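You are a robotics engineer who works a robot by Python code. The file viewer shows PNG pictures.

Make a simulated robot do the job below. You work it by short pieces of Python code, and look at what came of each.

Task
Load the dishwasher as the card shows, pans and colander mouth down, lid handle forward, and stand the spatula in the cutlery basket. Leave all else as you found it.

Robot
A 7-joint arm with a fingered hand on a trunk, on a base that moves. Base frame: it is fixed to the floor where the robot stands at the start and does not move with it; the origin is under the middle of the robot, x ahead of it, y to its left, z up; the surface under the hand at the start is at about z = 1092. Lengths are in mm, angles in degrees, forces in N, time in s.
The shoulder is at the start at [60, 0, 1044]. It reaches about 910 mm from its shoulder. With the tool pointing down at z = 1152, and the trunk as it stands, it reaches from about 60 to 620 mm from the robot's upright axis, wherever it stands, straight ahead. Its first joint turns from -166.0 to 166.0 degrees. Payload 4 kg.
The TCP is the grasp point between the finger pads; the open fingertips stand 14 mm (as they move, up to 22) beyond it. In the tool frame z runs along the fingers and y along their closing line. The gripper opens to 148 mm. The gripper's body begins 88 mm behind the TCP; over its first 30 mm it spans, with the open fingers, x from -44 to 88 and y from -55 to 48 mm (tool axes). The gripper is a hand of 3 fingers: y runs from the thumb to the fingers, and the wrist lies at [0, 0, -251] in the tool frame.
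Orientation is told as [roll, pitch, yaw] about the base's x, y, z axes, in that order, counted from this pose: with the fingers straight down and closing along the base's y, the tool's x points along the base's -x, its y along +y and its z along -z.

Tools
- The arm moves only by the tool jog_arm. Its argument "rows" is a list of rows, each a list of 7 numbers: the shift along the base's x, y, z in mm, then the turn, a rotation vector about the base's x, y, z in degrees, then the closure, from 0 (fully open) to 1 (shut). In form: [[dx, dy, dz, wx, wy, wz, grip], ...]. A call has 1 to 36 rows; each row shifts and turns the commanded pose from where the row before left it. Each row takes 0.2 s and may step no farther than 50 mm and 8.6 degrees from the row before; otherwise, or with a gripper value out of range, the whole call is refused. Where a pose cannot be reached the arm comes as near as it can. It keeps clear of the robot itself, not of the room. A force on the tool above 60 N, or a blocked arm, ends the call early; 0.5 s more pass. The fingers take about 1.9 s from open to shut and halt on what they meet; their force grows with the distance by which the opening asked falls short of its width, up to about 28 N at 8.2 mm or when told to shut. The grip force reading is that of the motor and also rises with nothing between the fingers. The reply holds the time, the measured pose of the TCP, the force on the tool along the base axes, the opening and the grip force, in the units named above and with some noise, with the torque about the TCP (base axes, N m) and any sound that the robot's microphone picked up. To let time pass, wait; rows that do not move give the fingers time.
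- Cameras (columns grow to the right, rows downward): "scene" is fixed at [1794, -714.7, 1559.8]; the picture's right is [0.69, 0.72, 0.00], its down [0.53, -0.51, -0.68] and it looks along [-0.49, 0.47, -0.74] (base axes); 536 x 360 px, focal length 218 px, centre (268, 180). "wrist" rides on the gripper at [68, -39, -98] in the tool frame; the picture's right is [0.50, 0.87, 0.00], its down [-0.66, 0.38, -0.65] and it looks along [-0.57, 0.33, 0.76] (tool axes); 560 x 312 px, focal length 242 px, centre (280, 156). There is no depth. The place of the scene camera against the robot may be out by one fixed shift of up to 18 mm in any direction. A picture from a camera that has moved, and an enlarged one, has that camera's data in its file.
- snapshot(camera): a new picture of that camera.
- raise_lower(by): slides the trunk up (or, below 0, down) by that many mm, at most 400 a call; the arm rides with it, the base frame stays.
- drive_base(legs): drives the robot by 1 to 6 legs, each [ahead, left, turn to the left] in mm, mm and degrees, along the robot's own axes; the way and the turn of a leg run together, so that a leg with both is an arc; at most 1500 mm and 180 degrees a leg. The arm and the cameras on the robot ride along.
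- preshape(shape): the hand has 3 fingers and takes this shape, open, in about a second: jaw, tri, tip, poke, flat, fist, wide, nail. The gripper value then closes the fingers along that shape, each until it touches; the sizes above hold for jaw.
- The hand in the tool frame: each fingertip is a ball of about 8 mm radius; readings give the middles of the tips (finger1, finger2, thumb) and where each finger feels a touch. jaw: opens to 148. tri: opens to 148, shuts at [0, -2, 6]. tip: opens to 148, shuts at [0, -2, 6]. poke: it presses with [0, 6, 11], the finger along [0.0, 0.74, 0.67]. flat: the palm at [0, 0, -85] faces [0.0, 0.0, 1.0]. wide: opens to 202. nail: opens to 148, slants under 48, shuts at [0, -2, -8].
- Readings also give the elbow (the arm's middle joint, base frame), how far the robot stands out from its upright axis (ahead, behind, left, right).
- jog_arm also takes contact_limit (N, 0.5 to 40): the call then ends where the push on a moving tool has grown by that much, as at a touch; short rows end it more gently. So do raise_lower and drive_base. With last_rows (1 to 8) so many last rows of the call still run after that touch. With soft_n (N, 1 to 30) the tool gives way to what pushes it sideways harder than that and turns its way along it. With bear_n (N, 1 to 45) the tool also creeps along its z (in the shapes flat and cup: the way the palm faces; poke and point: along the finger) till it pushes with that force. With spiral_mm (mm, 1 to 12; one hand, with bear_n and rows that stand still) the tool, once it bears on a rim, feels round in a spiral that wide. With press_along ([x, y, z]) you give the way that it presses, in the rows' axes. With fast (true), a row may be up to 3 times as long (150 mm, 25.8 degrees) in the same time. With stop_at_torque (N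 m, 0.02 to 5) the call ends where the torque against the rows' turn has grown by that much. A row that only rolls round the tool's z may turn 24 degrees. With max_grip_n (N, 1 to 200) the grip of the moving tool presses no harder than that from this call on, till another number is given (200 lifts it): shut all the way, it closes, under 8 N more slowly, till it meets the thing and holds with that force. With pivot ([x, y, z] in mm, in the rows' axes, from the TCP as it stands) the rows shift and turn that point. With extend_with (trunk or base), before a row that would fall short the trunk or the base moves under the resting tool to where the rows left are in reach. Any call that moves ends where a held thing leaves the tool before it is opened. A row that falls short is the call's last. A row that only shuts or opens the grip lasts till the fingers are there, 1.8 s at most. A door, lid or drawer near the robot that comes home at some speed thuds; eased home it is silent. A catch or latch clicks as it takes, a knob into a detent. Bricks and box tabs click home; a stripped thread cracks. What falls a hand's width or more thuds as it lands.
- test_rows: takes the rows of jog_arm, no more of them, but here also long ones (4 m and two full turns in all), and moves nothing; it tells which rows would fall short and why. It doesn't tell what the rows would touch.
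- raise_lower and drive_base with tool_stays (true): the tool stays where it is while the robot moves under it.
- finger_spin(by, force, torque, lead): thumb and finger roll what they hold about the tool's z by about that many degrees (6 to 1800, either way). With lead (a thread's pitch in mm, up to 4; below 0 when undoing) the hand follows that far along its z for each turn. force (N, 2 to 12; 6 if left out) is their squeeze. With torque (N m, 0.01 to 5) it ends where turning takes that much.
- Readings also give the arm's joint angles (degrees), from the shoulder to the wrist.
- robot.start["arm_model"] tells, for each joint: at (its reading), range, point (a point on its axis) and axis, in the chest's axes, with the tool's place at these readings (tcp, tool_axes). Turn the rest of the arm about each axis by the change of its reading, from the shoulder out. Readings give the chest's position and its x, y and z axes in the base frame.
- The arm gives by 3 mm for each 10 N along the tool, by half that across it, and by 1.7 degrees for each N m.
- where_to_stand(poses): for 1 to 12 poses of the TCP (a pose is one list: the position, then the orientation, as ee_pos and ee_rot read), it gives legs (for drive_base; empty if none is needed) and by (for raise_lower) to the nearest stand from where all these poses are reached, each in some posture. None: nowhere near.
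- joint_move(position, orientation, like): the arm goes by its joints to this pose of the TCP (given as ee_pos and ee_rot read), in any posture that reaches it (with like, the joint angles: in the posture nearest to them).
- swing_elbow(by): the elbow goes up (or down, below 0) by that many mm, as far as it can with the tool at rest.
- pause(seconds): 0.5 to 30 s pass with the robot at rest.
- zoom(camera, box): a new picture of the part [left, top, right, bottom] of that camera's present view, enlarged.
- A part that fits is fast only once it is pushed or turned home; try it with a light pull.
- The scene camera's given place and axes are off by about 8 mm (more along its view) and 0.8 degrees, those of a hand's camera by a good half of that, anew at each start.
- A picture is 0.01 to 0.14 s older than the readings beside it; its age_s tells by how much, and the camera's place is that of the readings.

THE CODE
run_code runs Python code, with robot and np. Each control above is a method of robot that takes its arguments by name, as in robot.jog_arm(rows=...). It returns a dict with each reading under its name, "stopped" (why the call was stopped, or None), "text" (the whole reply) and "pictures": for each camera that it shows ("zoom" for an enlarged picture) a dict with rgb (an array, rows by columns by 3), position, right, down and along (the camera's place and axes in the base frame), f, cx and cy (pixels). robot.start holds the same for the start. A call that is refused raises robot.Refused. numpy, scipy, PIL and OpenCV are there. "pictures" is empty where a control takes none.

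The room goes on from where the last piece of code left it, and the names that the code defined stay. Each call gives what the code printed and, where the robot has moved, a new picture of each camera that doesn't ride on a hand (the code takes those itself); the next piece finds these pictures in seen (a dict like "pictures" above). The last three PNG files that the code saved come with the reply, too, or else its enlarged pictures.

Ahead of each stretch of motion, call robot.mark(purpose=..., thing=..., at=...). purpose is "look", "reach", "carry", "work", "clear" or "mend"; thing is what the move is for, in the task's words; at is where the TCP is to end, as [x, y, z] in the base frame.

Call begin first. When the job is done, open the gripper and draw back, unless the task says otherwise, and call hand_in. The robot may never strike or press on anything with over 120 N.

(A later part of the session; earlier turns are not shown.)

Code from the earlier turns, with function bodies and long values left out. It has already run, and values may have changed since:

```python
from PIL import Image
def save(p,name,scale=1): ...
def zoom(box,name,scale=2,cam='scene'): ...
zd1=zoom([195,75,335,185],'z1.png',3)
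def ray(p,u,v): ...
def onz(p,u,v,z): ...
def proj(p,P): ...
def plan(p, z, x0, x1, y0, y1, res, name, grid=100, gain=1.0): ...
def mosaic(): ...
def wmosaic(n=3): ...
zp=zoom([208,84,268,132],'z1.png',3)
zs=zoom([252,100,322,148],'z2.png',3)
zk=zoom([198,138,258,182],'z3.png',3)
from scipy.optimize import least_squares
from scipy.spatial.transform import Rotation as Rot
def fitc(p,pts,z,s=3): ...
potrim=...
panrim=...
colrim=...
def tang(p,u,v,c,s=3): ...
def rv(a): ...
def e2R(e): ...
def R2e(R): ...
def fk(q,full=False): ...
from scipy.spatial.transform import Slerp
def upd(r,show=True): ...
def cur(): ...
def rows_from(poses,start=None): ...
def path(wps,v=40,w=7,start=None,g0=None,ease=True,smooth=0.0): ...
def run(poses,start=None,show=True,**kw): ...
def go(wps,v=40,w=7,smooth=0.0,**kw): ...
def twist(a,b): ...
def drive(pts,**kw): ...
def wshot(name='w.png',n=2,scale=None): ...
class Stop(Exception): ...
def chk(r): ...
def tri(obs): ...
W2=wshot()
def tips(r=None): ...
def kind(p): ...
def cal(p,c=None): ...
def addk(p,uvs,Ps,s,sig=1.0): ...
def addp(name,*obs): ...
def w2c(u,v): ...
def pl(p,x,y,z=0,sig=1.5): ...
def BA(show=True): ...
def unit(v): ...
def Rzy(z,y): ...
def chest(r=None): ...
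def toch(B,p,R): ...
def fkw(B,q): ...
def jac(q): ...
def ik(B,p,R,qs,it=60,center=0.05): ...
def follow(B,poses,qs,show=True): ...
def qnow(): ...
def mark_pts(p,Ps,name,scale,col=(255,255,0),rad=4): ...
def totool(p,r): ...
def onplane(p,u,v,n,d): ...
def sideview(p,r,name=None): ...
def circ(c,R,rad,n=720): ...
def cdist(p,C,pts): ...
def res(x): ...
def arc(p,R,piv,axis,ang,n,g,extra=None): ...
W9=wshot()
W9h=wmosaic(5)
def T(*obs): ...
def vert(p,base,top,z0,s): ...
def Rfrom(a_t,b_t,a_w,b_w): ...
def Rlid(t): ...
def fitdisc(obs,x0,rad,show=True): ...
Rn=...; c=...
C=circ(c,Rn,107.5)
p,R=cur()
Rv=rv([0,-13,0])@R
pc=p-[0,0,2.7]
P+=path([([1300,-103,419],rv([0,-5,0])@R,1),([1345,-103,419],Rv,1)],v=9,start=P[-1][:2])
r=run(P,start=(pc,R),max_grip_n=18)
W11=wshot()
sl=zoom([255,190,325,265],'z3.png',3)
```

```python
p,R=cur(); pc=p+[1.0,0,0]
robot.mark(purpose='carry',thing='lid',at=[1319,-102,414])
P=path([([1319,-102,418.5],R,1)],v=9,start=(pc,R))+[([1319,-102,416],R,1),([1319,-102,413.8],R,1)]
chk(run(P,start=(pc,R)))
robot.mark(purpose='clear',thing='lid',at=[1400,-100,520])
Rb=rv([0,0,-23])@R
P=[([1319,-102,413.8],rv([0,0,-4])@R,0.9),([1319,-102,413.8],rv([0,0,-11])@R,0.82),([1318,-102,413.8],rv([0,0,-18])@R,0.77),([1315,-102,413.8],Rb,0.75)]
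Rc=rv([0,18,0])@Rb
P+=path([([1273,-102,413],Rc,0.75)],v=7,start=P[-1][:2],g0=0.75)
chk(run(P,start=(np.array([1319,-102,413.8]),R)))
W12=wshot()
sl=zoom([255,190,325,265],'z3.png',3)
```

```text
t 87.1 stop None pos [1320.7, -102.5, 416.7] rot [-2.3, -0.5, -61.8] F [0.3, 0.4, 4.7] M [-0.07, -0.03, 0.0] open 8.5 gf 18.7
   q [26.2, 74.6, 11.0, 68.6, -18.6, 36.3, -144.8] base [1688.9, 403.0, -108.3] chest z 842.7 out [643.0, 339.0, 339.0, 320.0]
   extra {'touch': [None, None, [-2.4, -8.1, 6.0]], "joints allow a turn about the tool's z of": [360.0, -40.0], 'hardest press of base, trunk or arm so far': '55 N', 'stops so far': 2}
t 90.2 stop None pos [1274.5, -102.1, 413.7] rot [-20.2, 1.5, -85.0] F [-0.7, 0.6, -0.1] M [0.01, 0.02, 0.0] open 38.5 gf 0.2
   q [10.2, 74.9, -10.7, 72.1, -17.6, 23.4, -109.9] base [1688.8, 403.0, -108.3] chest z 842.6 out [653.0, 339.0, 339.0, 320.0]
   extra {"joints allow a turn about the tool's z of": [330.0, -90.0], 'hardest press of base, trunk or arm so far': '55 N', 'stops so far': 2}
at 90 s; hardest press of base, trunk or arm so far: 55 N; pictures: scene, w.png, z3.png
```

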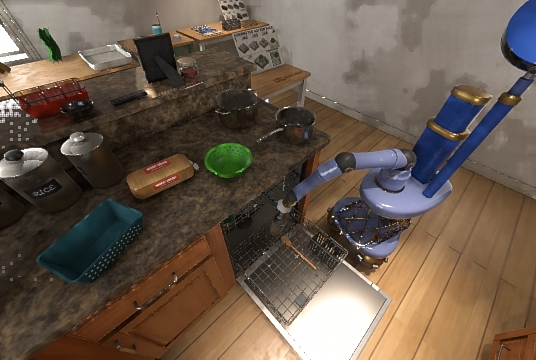

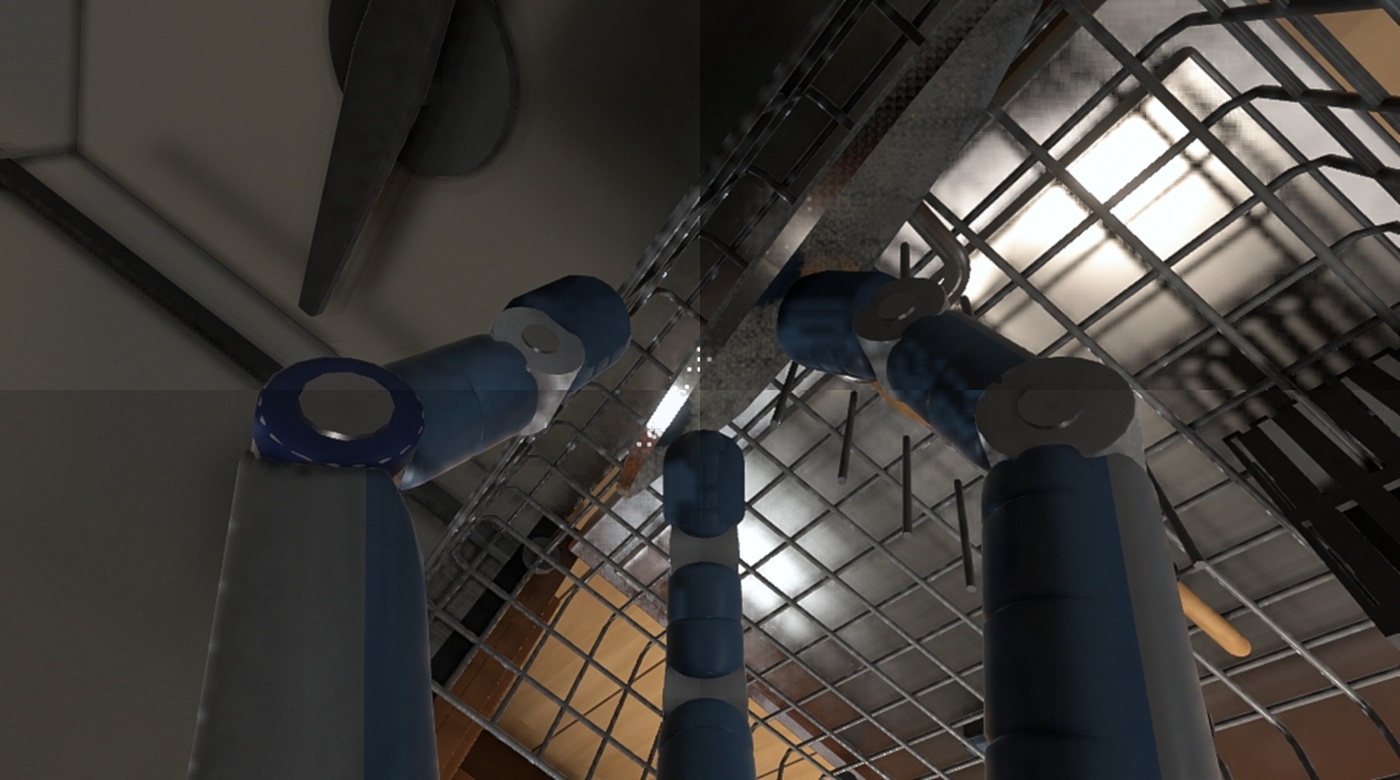

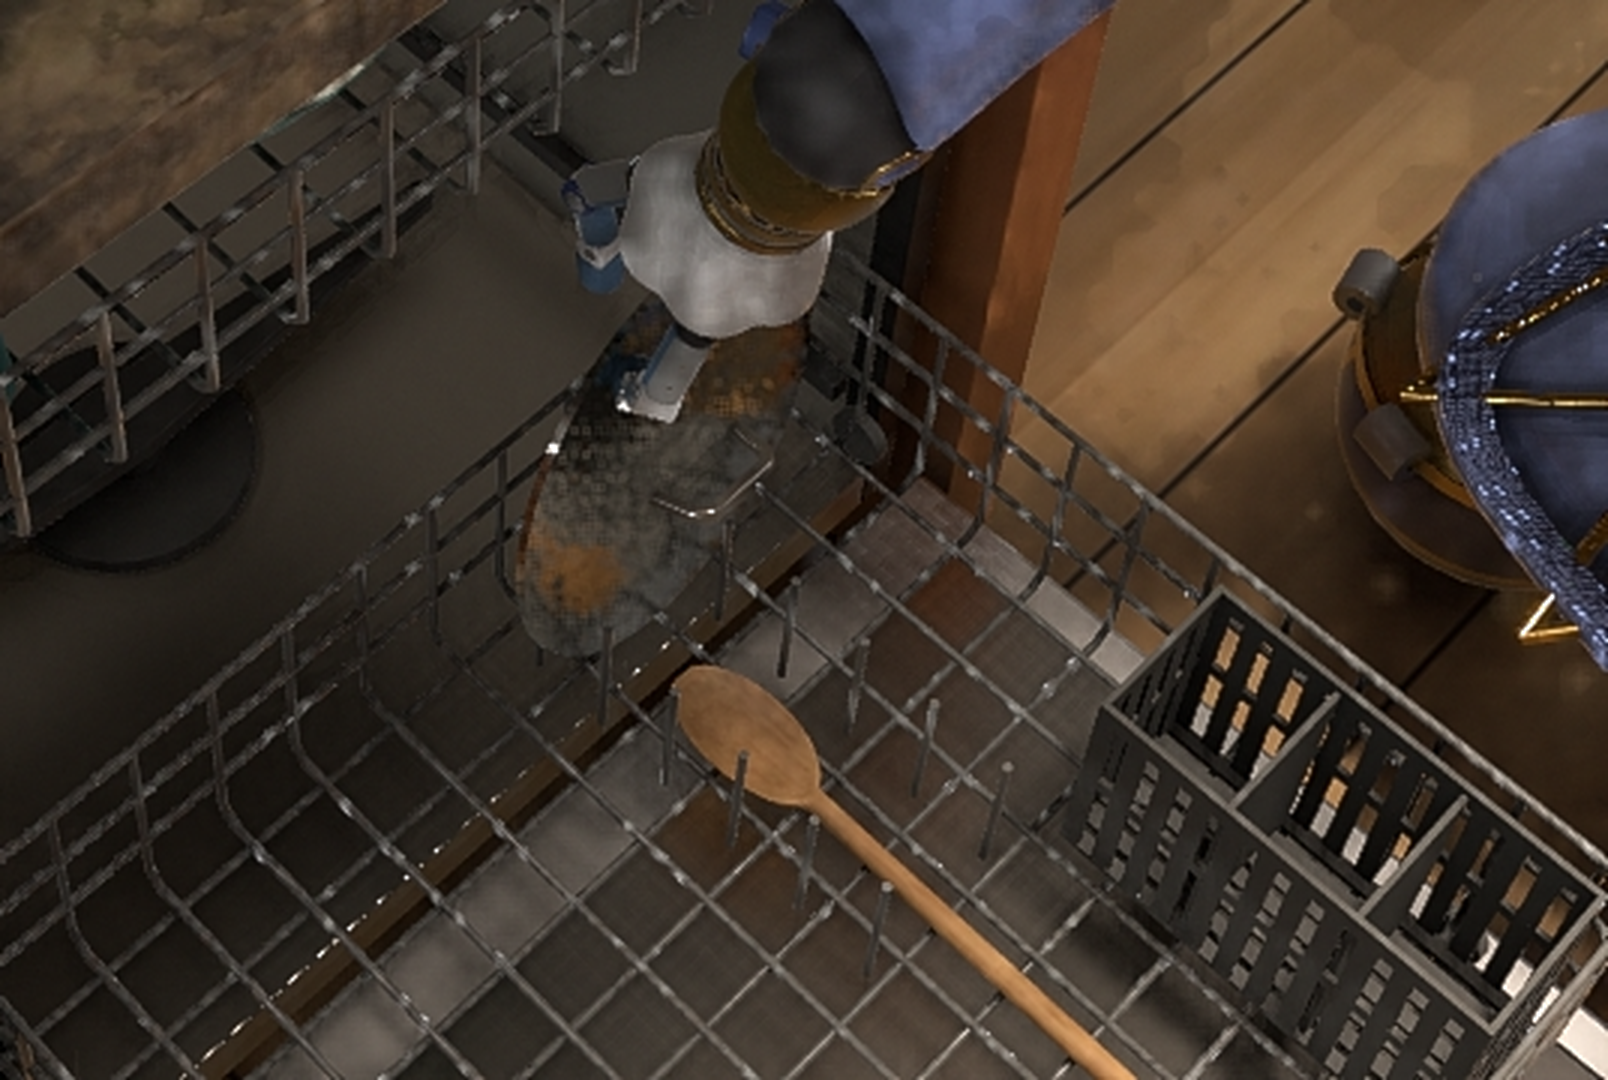

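```python
def crop(p,box,name,scale):
    l,t,r_,b=box; q=dict(p); q['rgb']=p['rgb'][t:b,l:r_]; q['cx']=p['cx']-l; q['cy']=p['cy']-t
    im=np.clip(q['rgb']*1.5,0,255).astype(np.uint8)
    Image.fromarray(im).resize((int((r_-l)*scale),int((b-t)*scale)),Image.LANCZOS).save(name); return q
cw9=crop(W9h,(850,900,2350,1560),'c1.png',1.0)
cw2=crop(W2,(660,420,880,620),'c2.png',5)
print(fitc(cal(zp),potrim,1035),fitc(cal(zs),panrim,1015),fitc(cal(zk),colrim,977))
```

```text
(array([925. , -93.4]), np.float64(221.4), np.float64(1.18)) (array([1221.4,   20.1]), np.float64(193.4), np.float64(0.94)) (array([1204.5, -363.7]), np.float64(191.8), np.float64(0.44))
at 90 s; hardest press of base, trunk or arm so far: 55 N; pictures: c1.png, c2.png
```

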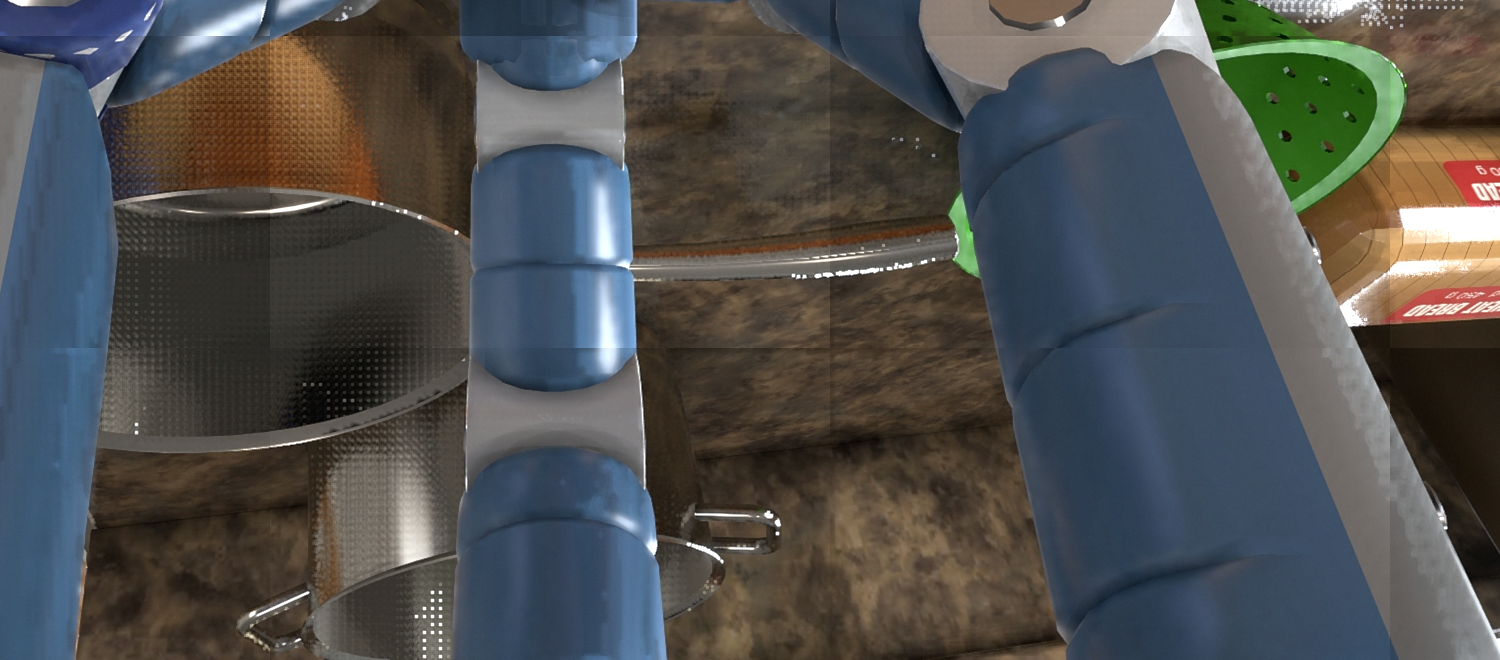

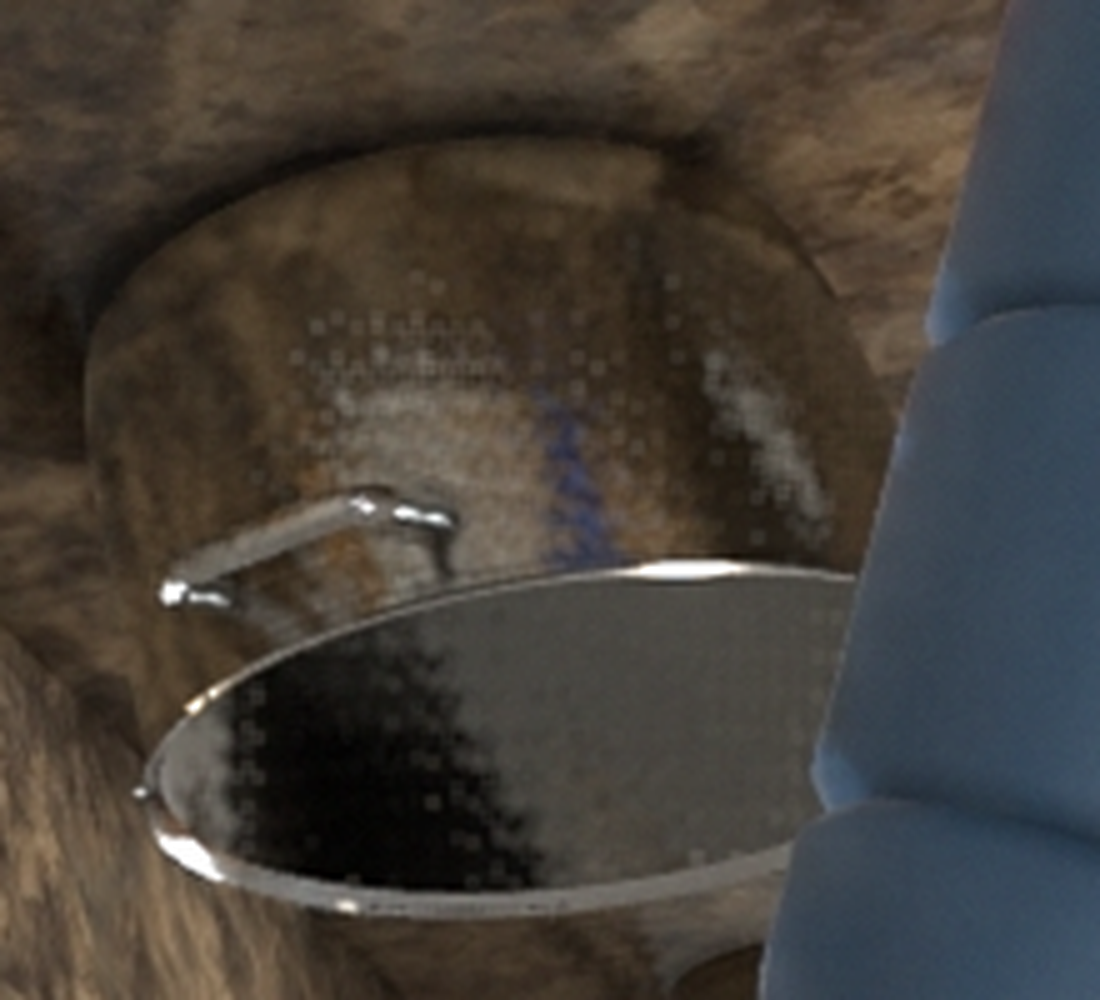

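```python
def fitrim(obs,x0):
    def res(x):
        C=circ(x[:3],np.eye(3),x[3]); return np.concatenate([cdist(p,C,np.array(pts)/s)/sg for p,pts,s,sg in obs])
    o=least_squares(res,np.array(x0,float),diff_step=2e-4,loss='soft_l1'); print(o.x.round(1),np.sqrt(np.mean(o.fun**2)).round(2)); return o.x
potc=fitrim([(zp,potrim,3,1),(cw2,[(145,780),(200,700),(400,602),(620,565),(820,570),(200,875),(450,920),(750,878)],5,0.7),(cw9,[(311,625),(340,592),(440,555),(690,540),(725,568),(690,606),(380,662)],1,2)],[927,-95,1037,110])
panc=fitrim([(zs,panrim,3,1),(cw9,[(120,201),(250,187),(390,203),(460,234),(460,365),(350,428),(200,452),(105,449)],1,1.5)],[1222,18,1017,96])
colc=fitrim([(zk,colrim,3,1),(cw9,[(1220,50),(1320,39),(1385,55),(1406,95),(1385,145),(1310,207),(949,215),(955,258)],1,1.5)],[1205,-364,977,96])
print('near h a',T((cw2,362,505,5),(zp,1210,168,3),(cw9,243,627,1)))
print('near h b',T((cw2,176,592,5),(zp,1070,118,3),(cw9,275,646,1)))
print('far h a',T((zp,480,676,3),(cw9,772,515,1)))
print('far h b',T((zp,302,596,3),(cw9,772,546,1)))
print('pan handle end',T((zs,124,947,3),(cw9,957,243,1)))
print('colander bottom on axis',[onz(cal(zk),860/3,752/3,z).round(1) for z in (912,917,922)])
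q=cal(W9); print('counter edge',[ (z,onz(q,1000/1.25,343/1.25,z).round(1)[0],onz(cal(zd1),1100/3,868/3,z).round(1)[0]) for z in (905,915,925)])
```

```text
[ 930.1  -97.2 1037.9  109.3] 1.59
[1223.1   17.9 1017.9   95.4] 3.26
[1201.9 -362.2  975.    96. ] 2.37
near h a (array([ 920.7,   41.7, 1027.3]), [1.1, 2.3, 2.3])
near h b (array([ 874.6,   31.6, 1028.5]), [3.6, 3.2, 0.7])
far h a (array([ 984.5, -221.1, 1024.3]), [1.5, 1.5])
far h b (array([ 935.6, -231.5, 1025.9]), [1.1, 1.1])
pan handle end (array([1236.4, -238.9, 1012. ]), [2.3, 2.3])
colander bottom on axis [array([1200.1, -361.4,  912. ]), array([1204.6, -364.1,  917. ]), array([1209.2, -366.8,  922. ])]
counter edge [(905, np.float64(1358.0), np.float64(1363.8)), (915, np.float64(1366.9), np.float64(1370.3)), (925, np.float64(1375.9), np.float64(1376.8))]
at 90 s; hardest press of base, trunk or arm so far: 55 N; pictures: none, as the robot has not moved
```

```python
p,R=cur()
robot.mark(purpose='clear',thing='lid',at=[1540,-60,760])
Rup=Rzy([-0.15,-0.35,-0.92],[1,-0.5,0])
W=[(p-R[:,2]*18+[2,0,0],R,0.66),(p-R[:,2]*45+[10,0,0],R,0.62),([1400,-90,540],R,0.62),([1530,-70,760],Rup,0.62)]
P=path(W[:2],v=16,ease=False); P+=path(W[2:],v=42,start=P[-1][:2],g0=0.62,smooth=1)
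Q=follow(chest(),P,qnow())
chk(run(P))
sl=zoom([255,190,325,265],'z3.png',3)
W13=wshot()
```

```text
worst 0.0 end [ 21.   7.  23. 124. -11.  28. -72.] min [   5.    7.   -9.   74.  -41.   24. -106.] max [ 21.  73.  23. 124. -11.  28. -72.] elbow [1637.  279. 1173.]
t 93.7 stop None pos [1530.2, -68.8, 758.0] rot [0.8, -22.4, -116.8] F [-0.6, 0.1, 0.0] M [-0.01, -0.01, -0.01] open 56.7 gf 0.0
   q [-10.2, 6.4, -10.1, 124.8, -3.1, 26.7, -78.7] base [1688.8, 403.0, -108.3] chest z 843.2 out [549.0, 339.0, 340.0, 320.0]
   extra {"joints allow a turn about the tool's z of": [310.0, -100.0], 'hardest press of base, trunk or arm so far': '55 N', 'stops so far': 2}
at 94 s; hardest press of base, trunk or arm so far: 55 N; pictures: scene, z3.png, w.png
```

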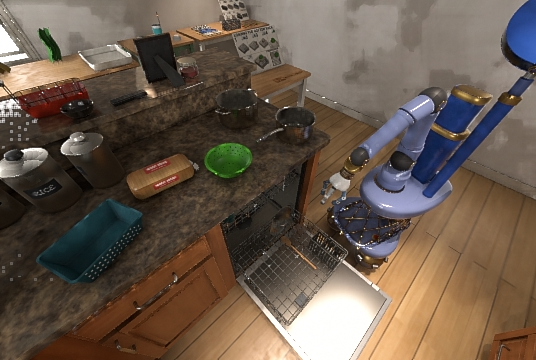

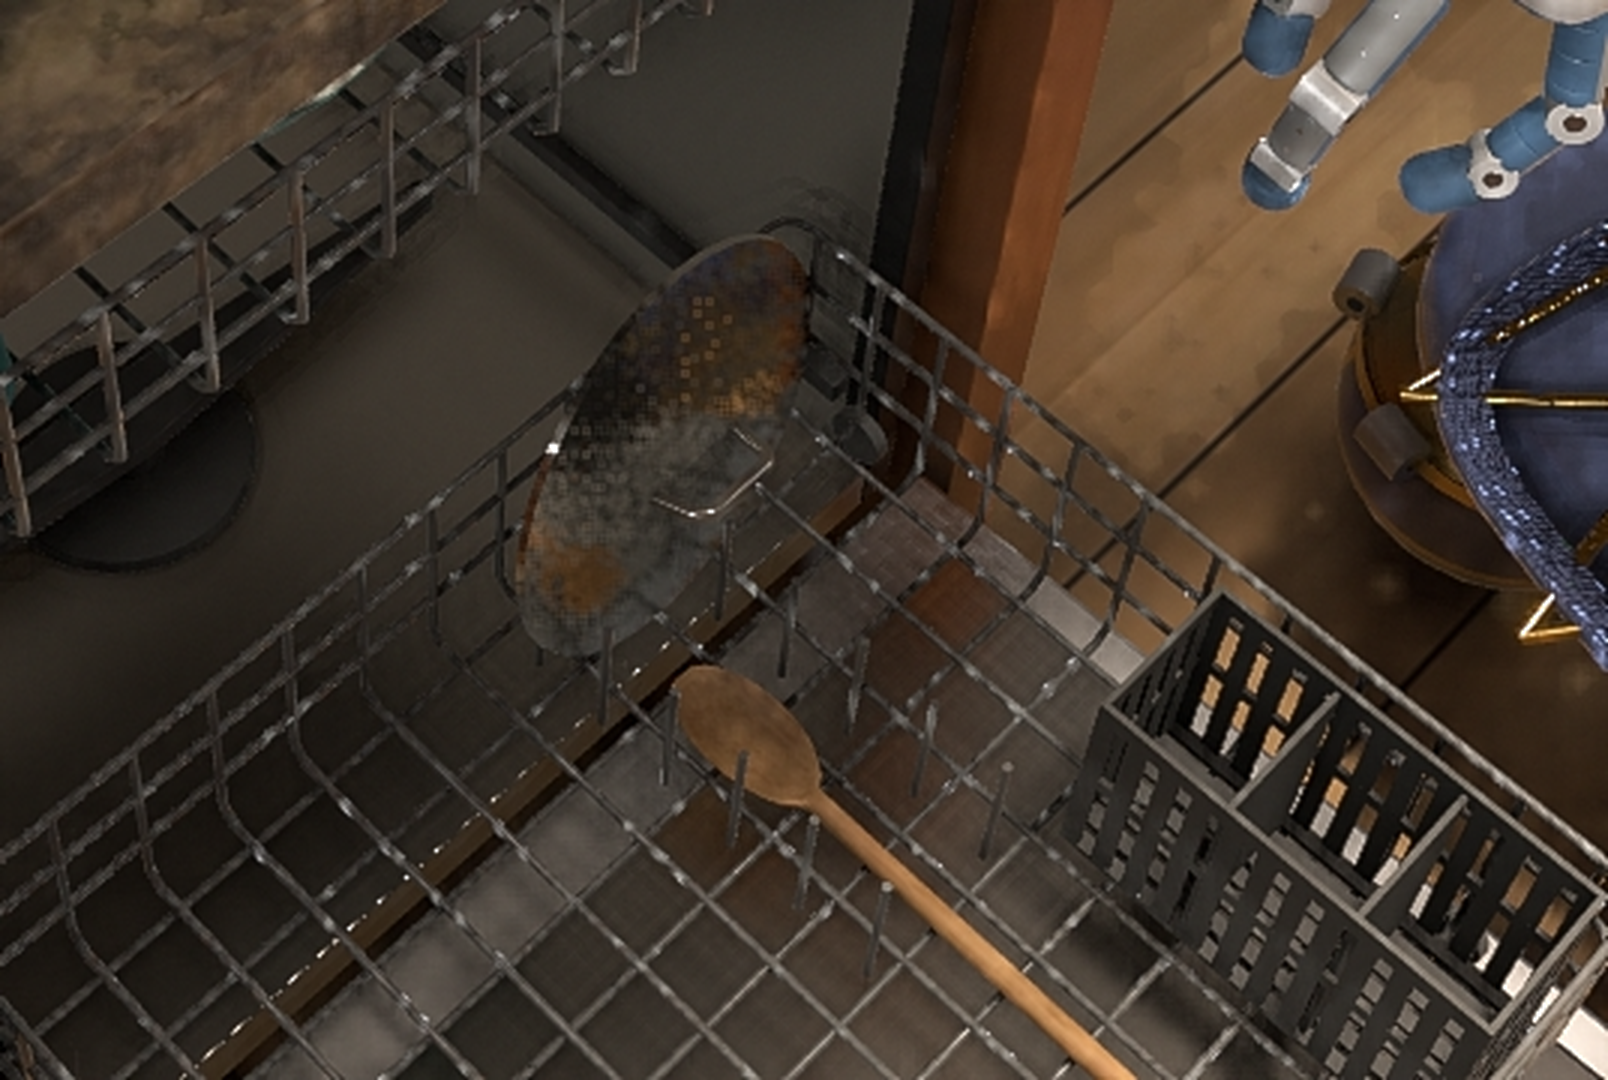

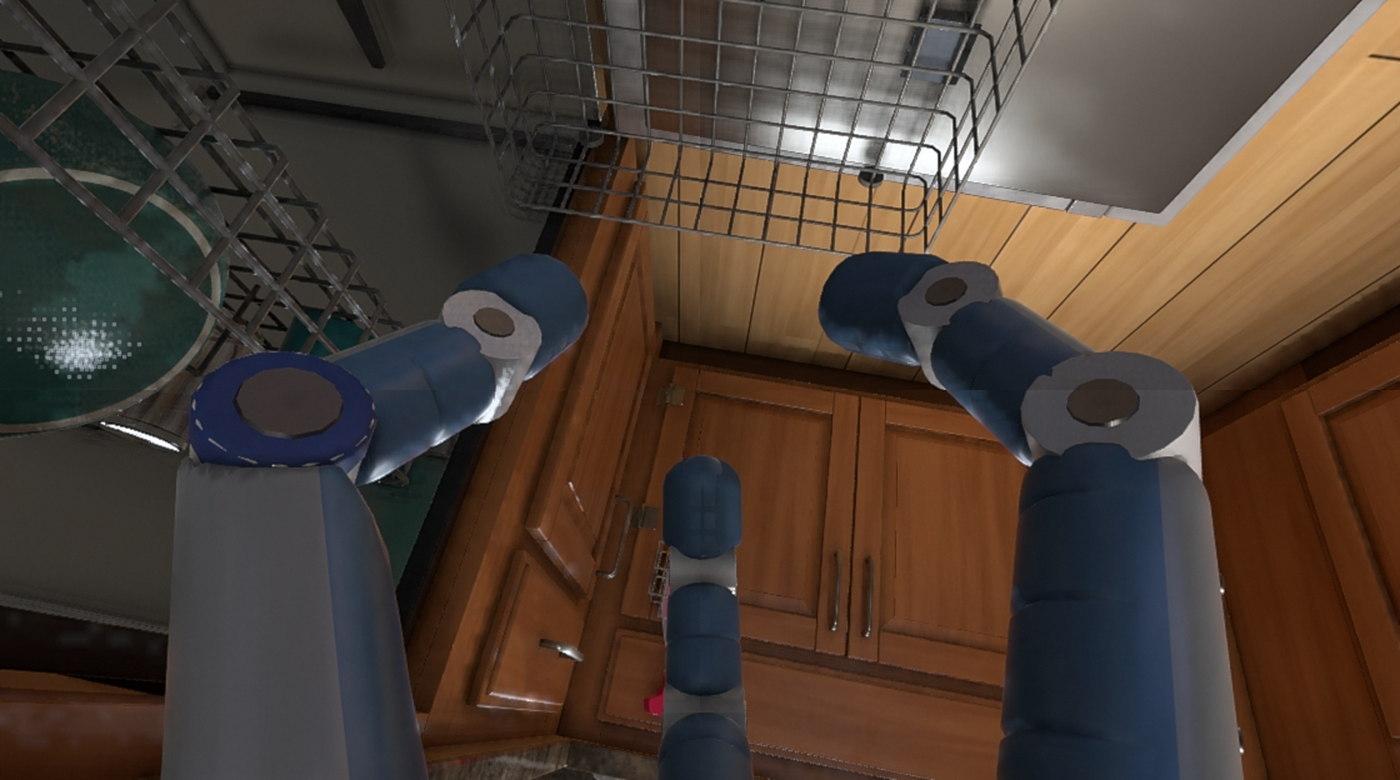

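```python
c,Rn=fitdisc([(sl,[(516,590),(530,510),(575,400),(640,305),(720,245),(770,234),(806,265),(805,340),(770,440),(690,570),(610,642),(555,654)],3,2)],(np.array([1288,-101,311.]),Rzy([1,0,0.15],[0,0,1])),107.5)
BOX={'counter':(700,1375,-1500,140,875,915),'post':(750,1333,45,140,0,875),'cabL':(750,1350,-1500,-505,0,875),'tubtop':(750,1333,-505,45,820,875),
 'upper':(780,1264,-490,45,572,700),'bar':(370,785,-1500,192,1052,1092),'splash':(590,748,-1500,140,0,1052),'bread':(1040,1165,-720,-470,915,1015),
 'rackF':(1712,1722,-485,40,195,320),'rackB':(1230,1240,-485,40,195,320),'rackL':(1232,1722,-487,-479,195,320),'rackR':(1232,1722,33,41,195,320),'rackfloor':(1232,1722,-485,40,150,204),
 'basket':(1510,1710,-61,25,200,325),'tines1':(1280,1496,-175,-170,200,283),'tines2':(1280,1496,-95,-90,200,283),'lid':(1262,1312,-209,7,204,418),'door':(1330,2050,-520,80,100,160),
 'table':(205,702,215,830,770,858),'bin':(755,1125,210,535,0,380),'endhandle':(860,1200,140,178,740,800),'card':(280,446,370,810,858,1125),'overhead':(300,800,-1500,200,1485,2200)}
CYL={'pot':(930,-97,110,914,1038),'pan':(1223,18,96,914,1018),'col':(1202,-362,96,914,975),'panh':(1232,-160,12,995,1025)}
BOX['panh']=(1218,1246,-242,-70,992,1025); CYL.pop('panh')
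def dbox(P,b):
    lo=np.array(b[0::2]); hi=np.array(b[1::2]); d=np.maximum(lo-P,P-hi); return np.linalg.norm(np.maximum(d,0),axis=1)+np.minimum(d.max(1),0)
def dcyl(P,c):
    d=np.c_[np.hypot(P[:,0]-c[0],P[:,1]-c[1])-c[2],np.maximum(c[3]-P[:,2],P[:,2]-c[4])]; return np.linalg.norm(np.maximum(d,0),axis=1)+np.minimum(d.max(1),0)
def handpts(g):
    rt=np.interp(g,[0,.25,.78,1],[89,69,29,13]); rd=np.interp(g,[0,.25,.78,1],[80,67,37,25]); rp=np.interp(g,[0,.25,.78,1],[68,71,56,47]); zp_=np.interp(g,[0,.25,.78,1],[-46,-50,-41,-38.5])
    H=[];N=[]
    for nm,d in (('thumb',(0,-1)),('f1',(.866,.5)),('f2',(-.866,.5))):
        ch=np.array([(rt,11),(rd,-16),(rp,zp_),(38,-88),(32,-115)])
        for k in range(4):
            for s in (0,.5):
                r_,z_=ch[k]*(1-s)+ch[k+1]*s; H.append([d[0]*r_,d[1]*r_,z_,9.5 if k<3 else 12]); N.append(nm+str(k))
    for z_,r_ in ((-112,30),(-135,30),(-160,28),(-200,43),(-225,44),(-251,42)): H.append([0,0,z_,r_]); N.append('wrist%d'%z_)
    H.append([74,-43,-114,21]); N.append('cam')
    return np.array(H),N
def clear(B,poses,qs,skip=(),thr=25,extra=None,show=True):
    Q=follow(B,poses,qs,show=show); out={}
    for i,(q,P) in enumerate(zip(Q,poses)):
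        p,R,J=fkw(B,q); H,N=handpts(P[2]); pts=H[:,:3]@R.T+p; rad=H[:,3]; N=list(N)
        for nm,a,b,r0,r1 in (('upper',J[1],J[3],62,55),('fore',J[3],J[5],55,40)):
            s=np.linspace(0,1,8)[:,None]; pts=np.r_[pts,a*(1-s)+b*s]; rad=np.r_[rad,np.linspace(r0,r1,8)]; N+=[nm]*8
        if extra is not None:
            E=extra(i,p,R); pts=np.r_[pts,E]; rad=np.r_[rad,np.zeros(len(E))]; N+=['held']*len(E)
        for k,b in list(BOX.items())+list(CYL.items()):
            if k in skip: continue
            d=(dbox(pts,b) if len(b)==6 else dcyl(pts,b))-rad; j=d.argmin()
            if d[j]<thr and (k not in out or d[j]<out[k][0]): out[k]=(round(float(d[j])),N[j],i)
    if show: print('  n',len(poses),'close:',out)
    return Q
def dirv(az,el): az,el=np.radians([az,el]); return np.array([np.cos(az)*np.cos(el),np.sin(az)*np.cos(el),np.sin(el)])
pbar=np.array([897.5,38,1027.]); u0=dirv(103.6,0)
B1=[1575,358,-95,1090]
for az in (80,90,100):
    Rp=Rzy(-dirv(az,15),[0,0,1])
    print(az,ik(B1,pbar,Rp,[60,60,0,50,0,-20,20]))
def Rtip(gam,side):
    h=rv([-side,0,0])@np.array([np.sin(np.radians(gam)),0,np.cos(np.radians(gam))]) if False else unit([np.sin(np.radians(gam)),np.tan(np.radians(side)),np.cos(np.radians(gam))])
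    return Rzy(-h,[np.cos(np.radians(gam)),0,-np.sin(np.radians(gam))])
for h in (600,700):
  for P_,gam,side in (([1305,-305,455],30,10),([1614,-305,380],42,15),([1490,-338,334],50,15),([1520,-338,218],40,15),([1060,-338,334],68,30)):
    q,e,er=ik([1575,358,-95,h],P_,Rtip(gam,side),[0,70,0,40,-60,40,-60]); print(h,P_,q.round(0),round(e,1),round(er,1))
```

```text
centre [1295.1 -107.   333.9] n [0.986 0.103 0.13 ] rms 0.27
80 (array([ 77.00246414,  66.44117273, -14.90912469,  49.20970517, -86.59118069, -78.86682905,  67.6983557 ]), np.float64(9.480559156163648e-06), np.float64(3.7224493266779924e-06))
90 (array([ 82.1013679 ,  85.98981618, -19.3449866 ,   8.33941714, -85.43957596, -88.54074269,  86.30210225]), np.float64(7.382349599960387), np.float64(0.36435823136963946))
100 (array([  83.54294825,   88.01323748,   -0.45049772,    3.66673101, -105.50999352,  -95.05227595,   86.09274028]), np.float64(40.739957173177636), np.float64(2.8342126854707947))
600 [1305, -305, 455] [ 15.  49.  11.  70. -45.  51. -81.] 0.0 0.0
600 [1614, -305, 380] [-30.  59.  -7.  72. -46.  59. -46.] 0.0 0.0
600 [1490, -338, 334] [-23.  69. -14.  67. -52.  52. -48.] 0.0 0.0
600 [1520, -338, 218] [-19.  81.  -8.  58. -50.  47. -45.] 0.0 0.0
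600 [1060, -338, 334] [   7.   90.  -46.   52. -109.   15.    0.] 0.0 0.0
700 [1305, -305, 455] [ 13.  58.   6.  72. -50.  42. -73.] 0.0 0.0
700 [1614, -305, 380] [-30.  72.  -8.  66. -48.  54. -40.] 0.0 0.0
700 [1490, -338, 334] [-22.  83. -13.  56. -52.  51. -43.] 0.0 0.0
700 [1520, -338, 218] [-17. 100.  -6.  34. -49.  50. -47.] 0.0 0.0
700 [1060, -338, 334] [ 17. 108. -45.  23. -76.  20. -32.] 0.0 0.0
at 94 s; hardest press of base, trunk or arm so far: 55 N; pictures: none, as the robot has not moved
```

```python
def rebase(p,R,Ba,Bb):
    pc,Rc=toch(Ba,p,R); Rb=rv([0,0,Bb[2]]); return Rb@pc+[Bb[0],Bb[1],Bb[3]],Rb@Rc
Rp=Rzy(-dirv(100,10),[0,0,1])
gpot=pbar-Rp@[0,-6,-3]
Bnow=chest(); Bnow[3]+=250; Bp=[1470,440,-110,Bnow[3]]
Rpre=Rzy(-dirv(92,22),[0,0,1])
ppre,Rpre0=rebase([915,160,1135],Rpre,Bp,Bnow)
p,R=cur(); p=p+[0,0,250]
Rmid=Slerp([0,1],Rot.from_matrix([R,Rpre0]))(0.45).as_matrix()
W=[([1440,-50,1130],Rmid,0.66),(ppre,Rpre0,0.7)]
P=path(W,v=40,w=7.5,start=(p,R),smooth=2)
Q=clear(Bnow,P,qnow(),thr=60)
print(Q[::3].round(0), [fkw(Bnow,q)[2][3].round(0) for q in Q[::4]])
P2=path([(gpot-Rp[:,2]*70,Rp,0.75),(gpot,Rp,0.75)],start=([915,160,1135],Rpre))
Q2=clear(Bp,P2,Q[-1],thr=60)
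```

```text
worst 0.0 end [  67.   38.   -6.   78.   72.   85. -116.] min [  -7.   -0.  -25.   78.    3.   28. -129.] max [ 67.  38.  -6. 124.  73.  85. -84.] elbow [1437.  328. 1336.]
  n 15 close: {}
[[  -7.    5.   -9.  124.    3.   28.  -84.]
 [   6.   -0.  -14.  120.   34.   38. -108.]
 [  17.    3.  -23.  115.   54.   53. -122.]
 [  35.   16.  -24.  105.   66.   71. -129.]
 [  56.   30.  -15.   89.   72.   83. -123.]] [array([1654.,  282., 1426.]), array([1647.,  319., 1430.]), array([1592.,  288., 1417.]), array([1477.,  299., 1366.])]
worst 0.0 end [  72.   64.   26.   62.   61.   73. -119.] min [  70.   41.   -1.   61.   61.   73. -120.] max [  73.   64.   26.   76.   71.   84. -117.] elbow [1132.  381. 1212.]
  n 6 close: {'bar': (40, 'f22', 3), 'pot': (5, 'f10', 5), 'counter': (59, 'thumb2', 5)}
at 94 s; hardest press of base, trunk or arm so far: 55 N; pictures: none, as the robot has not moved
```

```python
robot.mark(purpose='reach',thing='pot',at=gpot.round().tolist())
chk(upd(robot.raise_lower(by=200)))
Bnow=chest(); Bp=[1470,440,-110,Bnow[3]]
ppre,Rpre0=rebase([915,160,1125],Rpre,Bp,Bnow)
p,R=cur()
Rmid=Slerp([0,1],Rot.from_matrix([R,Rpre0]))(0.45).as_matrix()
W=[([1465,-50,1105],Rmid,0.66),(ppre,Rpre0,0.7)]
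P=path(W,v=40,w=7.5,smooth=2)
Q=clear(Bnow,P,qnow(),thr=60)
chk(run(P))
W14=wshot('w0.png')
```

```text
t 96.7 stop None pos [1530.0, -67.6, 957.7] rot [0.8, -22.3, -116.7] F [0.9, -0.6, 0.2] M [-0.02, 0.03, 0.0] open 56.7 gf 0.0
   q [-12.5, 6.4, -12.6, 124.6, -2.3, 26.9, -79.6] base [1688.8, 403.0, -108.3] chest z 1041.6 out [549.0, 339.0, 339.0, 320.0]
   extra {'hardest press of base, trunk or arm so far': '55 N', 'stops so far': 2}
worst 0.0 end [  62.   36.  -14.   74.   75.   90. -111.] min [ -10.   -4.  -37.   74.    3.   28. -125.] max [ 62.  36. -12. 124.  76.  90. -84.] elbow [1445.  316. 1292.]
  n 15 close: {'pan': (52, 'thumb0', 8)}
t 100.1 stop None pos [1144.6, 106.3, 1126.9] rot [68.5, -0.2, -176.1] F [0.4, -0.2, -0.2] M [-0.04, -0.02, 0.0] open 42.6 gf 0.1
   q [49.6, 40.4, -36.4, 73.8, 87.5, 99.9, -112.8] base [1688.9, 403.0, -108.3] chest z 1042.4 out [483.0, 339.0, 339.0, 571.0]
   extra {"joints allow a turn about the tool's z of": [280.0, -60.0], 'hardest press of base, trunk or arm so far': '55 N', 'stops so far': 2}
at 100 s; hardest press of base, trunk or arm so far: 55 N; pictures: scene, w0.png
```

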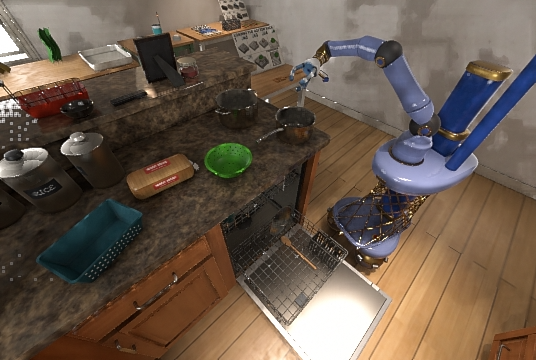

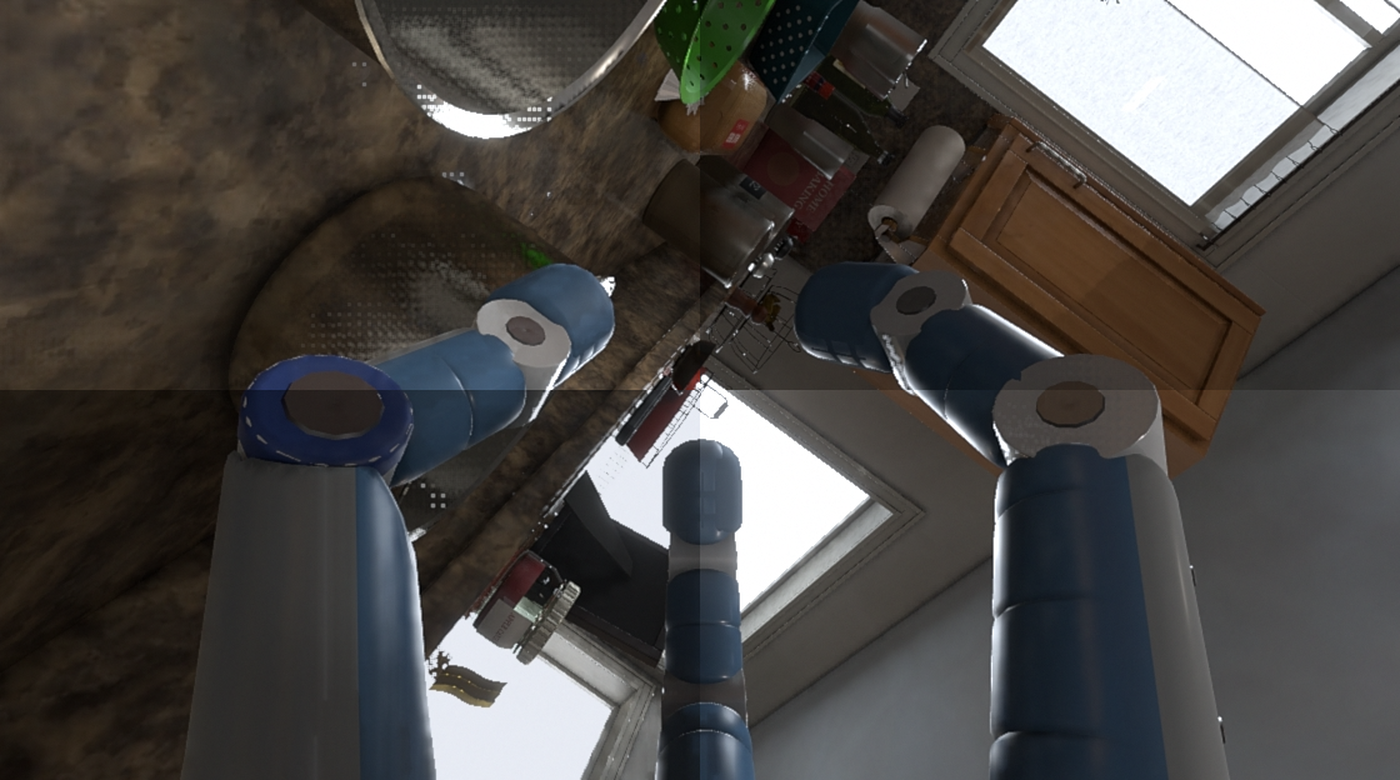

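```python
print(proj(cal(W14),[[374,-11,1490],[900,0,1490],[1000,-200,1490],[500,-600,1490]])*1.25)
chk(drive([(1470,440,-110)]))
W15=wshot()
print(proj(cal(W15),[[374,-11,1490],[900,0,1490],[1000,-200,1490],[500,-600,1490]])*1.25)
z=zoom([200,40,340,150],'z1.png',2.5)
```

```text
[[ 627.90166438 1055.4703278 ]
 [1033.97258144  964.79978247]
 [1084.57745389  622.8672992 ]
 [ 785.95733687  590.8435968 ]]
t 102.1 stop None pos [916.4, 157.7, 1125.0] rot [68.2, -0.3, -178.2] F [0.5, 0.7, 0.3] M [0.01, 0.01, 0.0] open 42.6 gf 0.1
   q [49.3, 40.0, -36.5, 74.5, 87.3, 99.4, -113.0] base [1470.1, 437.2, -110.1] chest z 1042.3 out [483.0, 351.0, 339.0, 569.0]
   extra {'hardest press of base, trunk or arm so far': '55 N', 'stops so far': 2}
[[ 771.29810492  922.65623538]
 [1417.03873136  729.8652854 ]
 [1378.64292015  392.42570701]
 [ 885.94887675  484.85904009]]
at 102 s; hardest press of base, trunk or arm so far: 55 N; pictures: scene, w.png, z1.png
```

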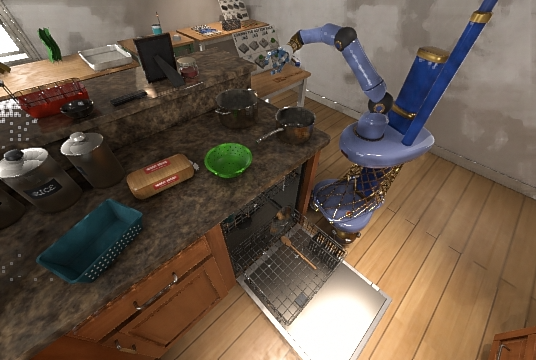

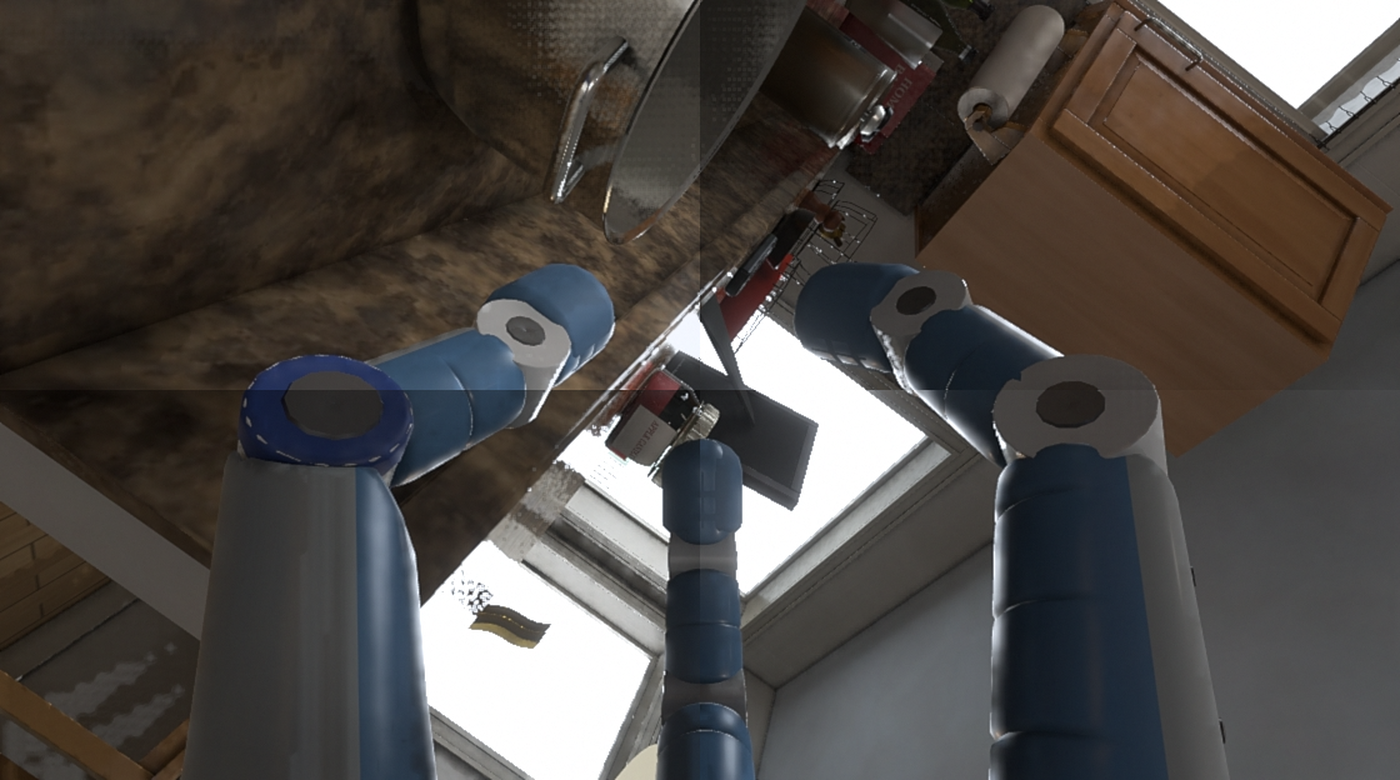

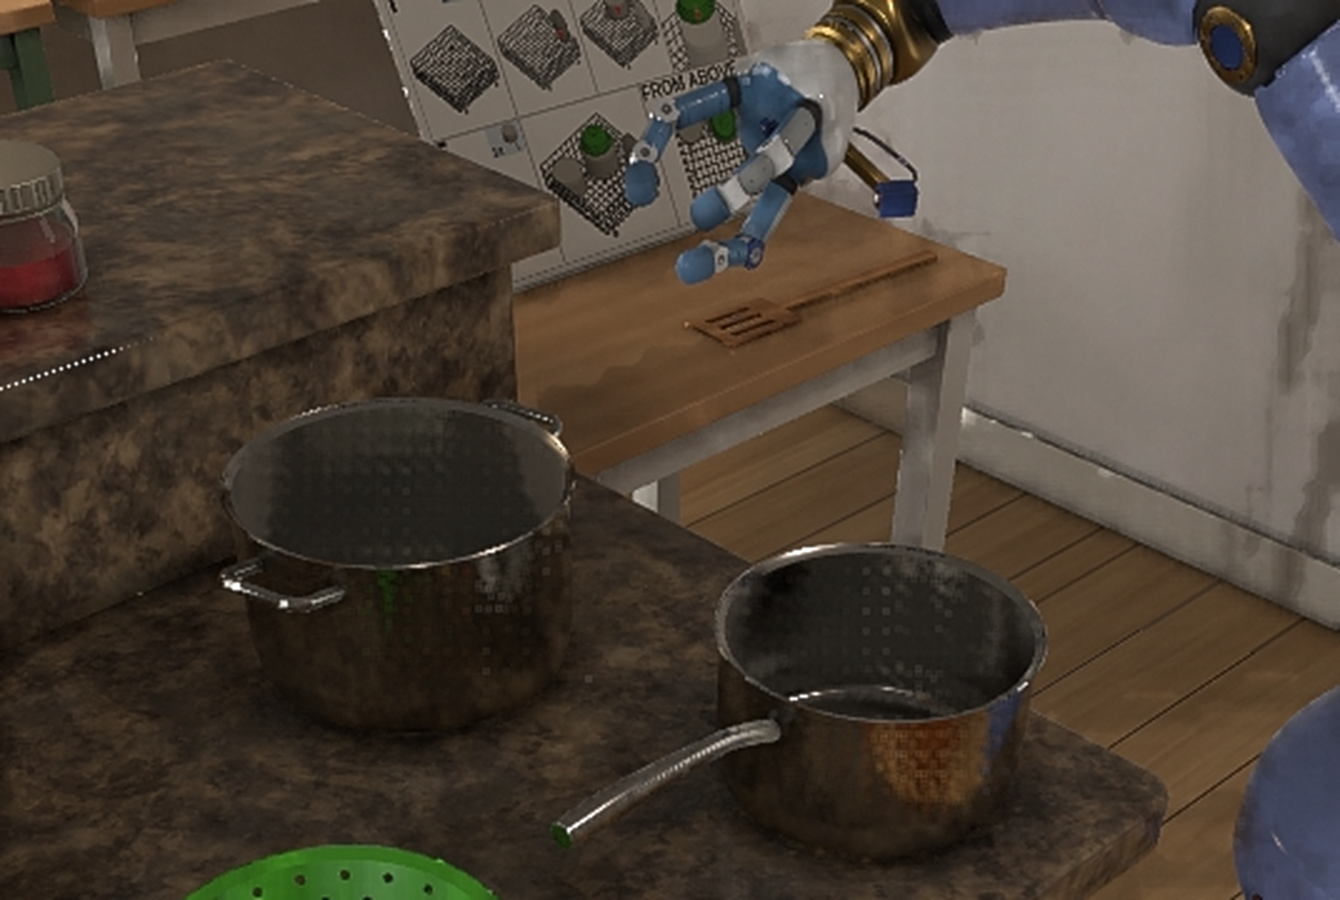

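```python
print('near h a',T((cw2,362,505,5),(zp,1210,168,3),(cw9,243,627,1),(W15,589,80,1.25)))
print('near h b',T((cw2,176,592,5),(zp,1070,118,3),(cw9,275,646,1),(W15,556,192,1.25)))
P=path([(gpot-Rp[:,2]*75+[4,0,12],Rp,0.75),(gpot-Rp[:,2]*35,Rp,0.75)],v=25,smooth=0.7)
clear(chest(),P,qnow(),thr=50)
chk(run(P))
W16=wmosaic(2)
tb=dirv(13.6,0)
mark_pts(W16,[pbar+tb*d for d in (-24,-12,0,12,24)],'w.png',1.25)
zq=robot.zoom(camera='scene',box=[232,70,292,115])['pictures']['zoom']
mark_pts(zq,[pbar+tb*d for d in (-24,-12,0,12,24)],'z1.png',2.5)
```

```text
near h a (array([ 921.5,   41.5, 1027.1]), [0.3, 2.6, 2.6, 1.5])
near h b (array([ 874.4,   31.7, 1028.4]), [3.5, 3.3, 0.7, 0.3])
worst 0.0 end [  70.   57.   13.   60.   70.   83. -116.] min [  54.   40.  -28.   60.   70.   83. -116.] max [  70.   57.   13.   73.   84.   97. -114.] elbow [1149.  372. 1194.]
  n 7 close: {'bar': (41, 'f22', 4), 'pot': (39, 'f10', 6)}
t 104.0 stop None pos [892.7, 68.3, 1039.9] rot [80.0, 0.1, -170.1] F [0.7, -0.1, 0.2] M [0.0, -0.03, 0.03] open 35.6 gf 0.0
   q [51.7, 58.8, -24.3, 60.4, 97.4, 98.9, -117.5] base [1470.6, 437.1, -110.1] chest z 1043.2 out [574.0, 351.0, 339.0, 603.0]
   extra {"joints allow a turn about the tool's z of": [290.0, -50.0], 'hardest press of base, trunk or arm so far': '55 N', 'stops so far': 2}
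at 104 s; hardest press of base, trunk or arm so far: 55 N; pictures: scene, w.png, z1.png
```

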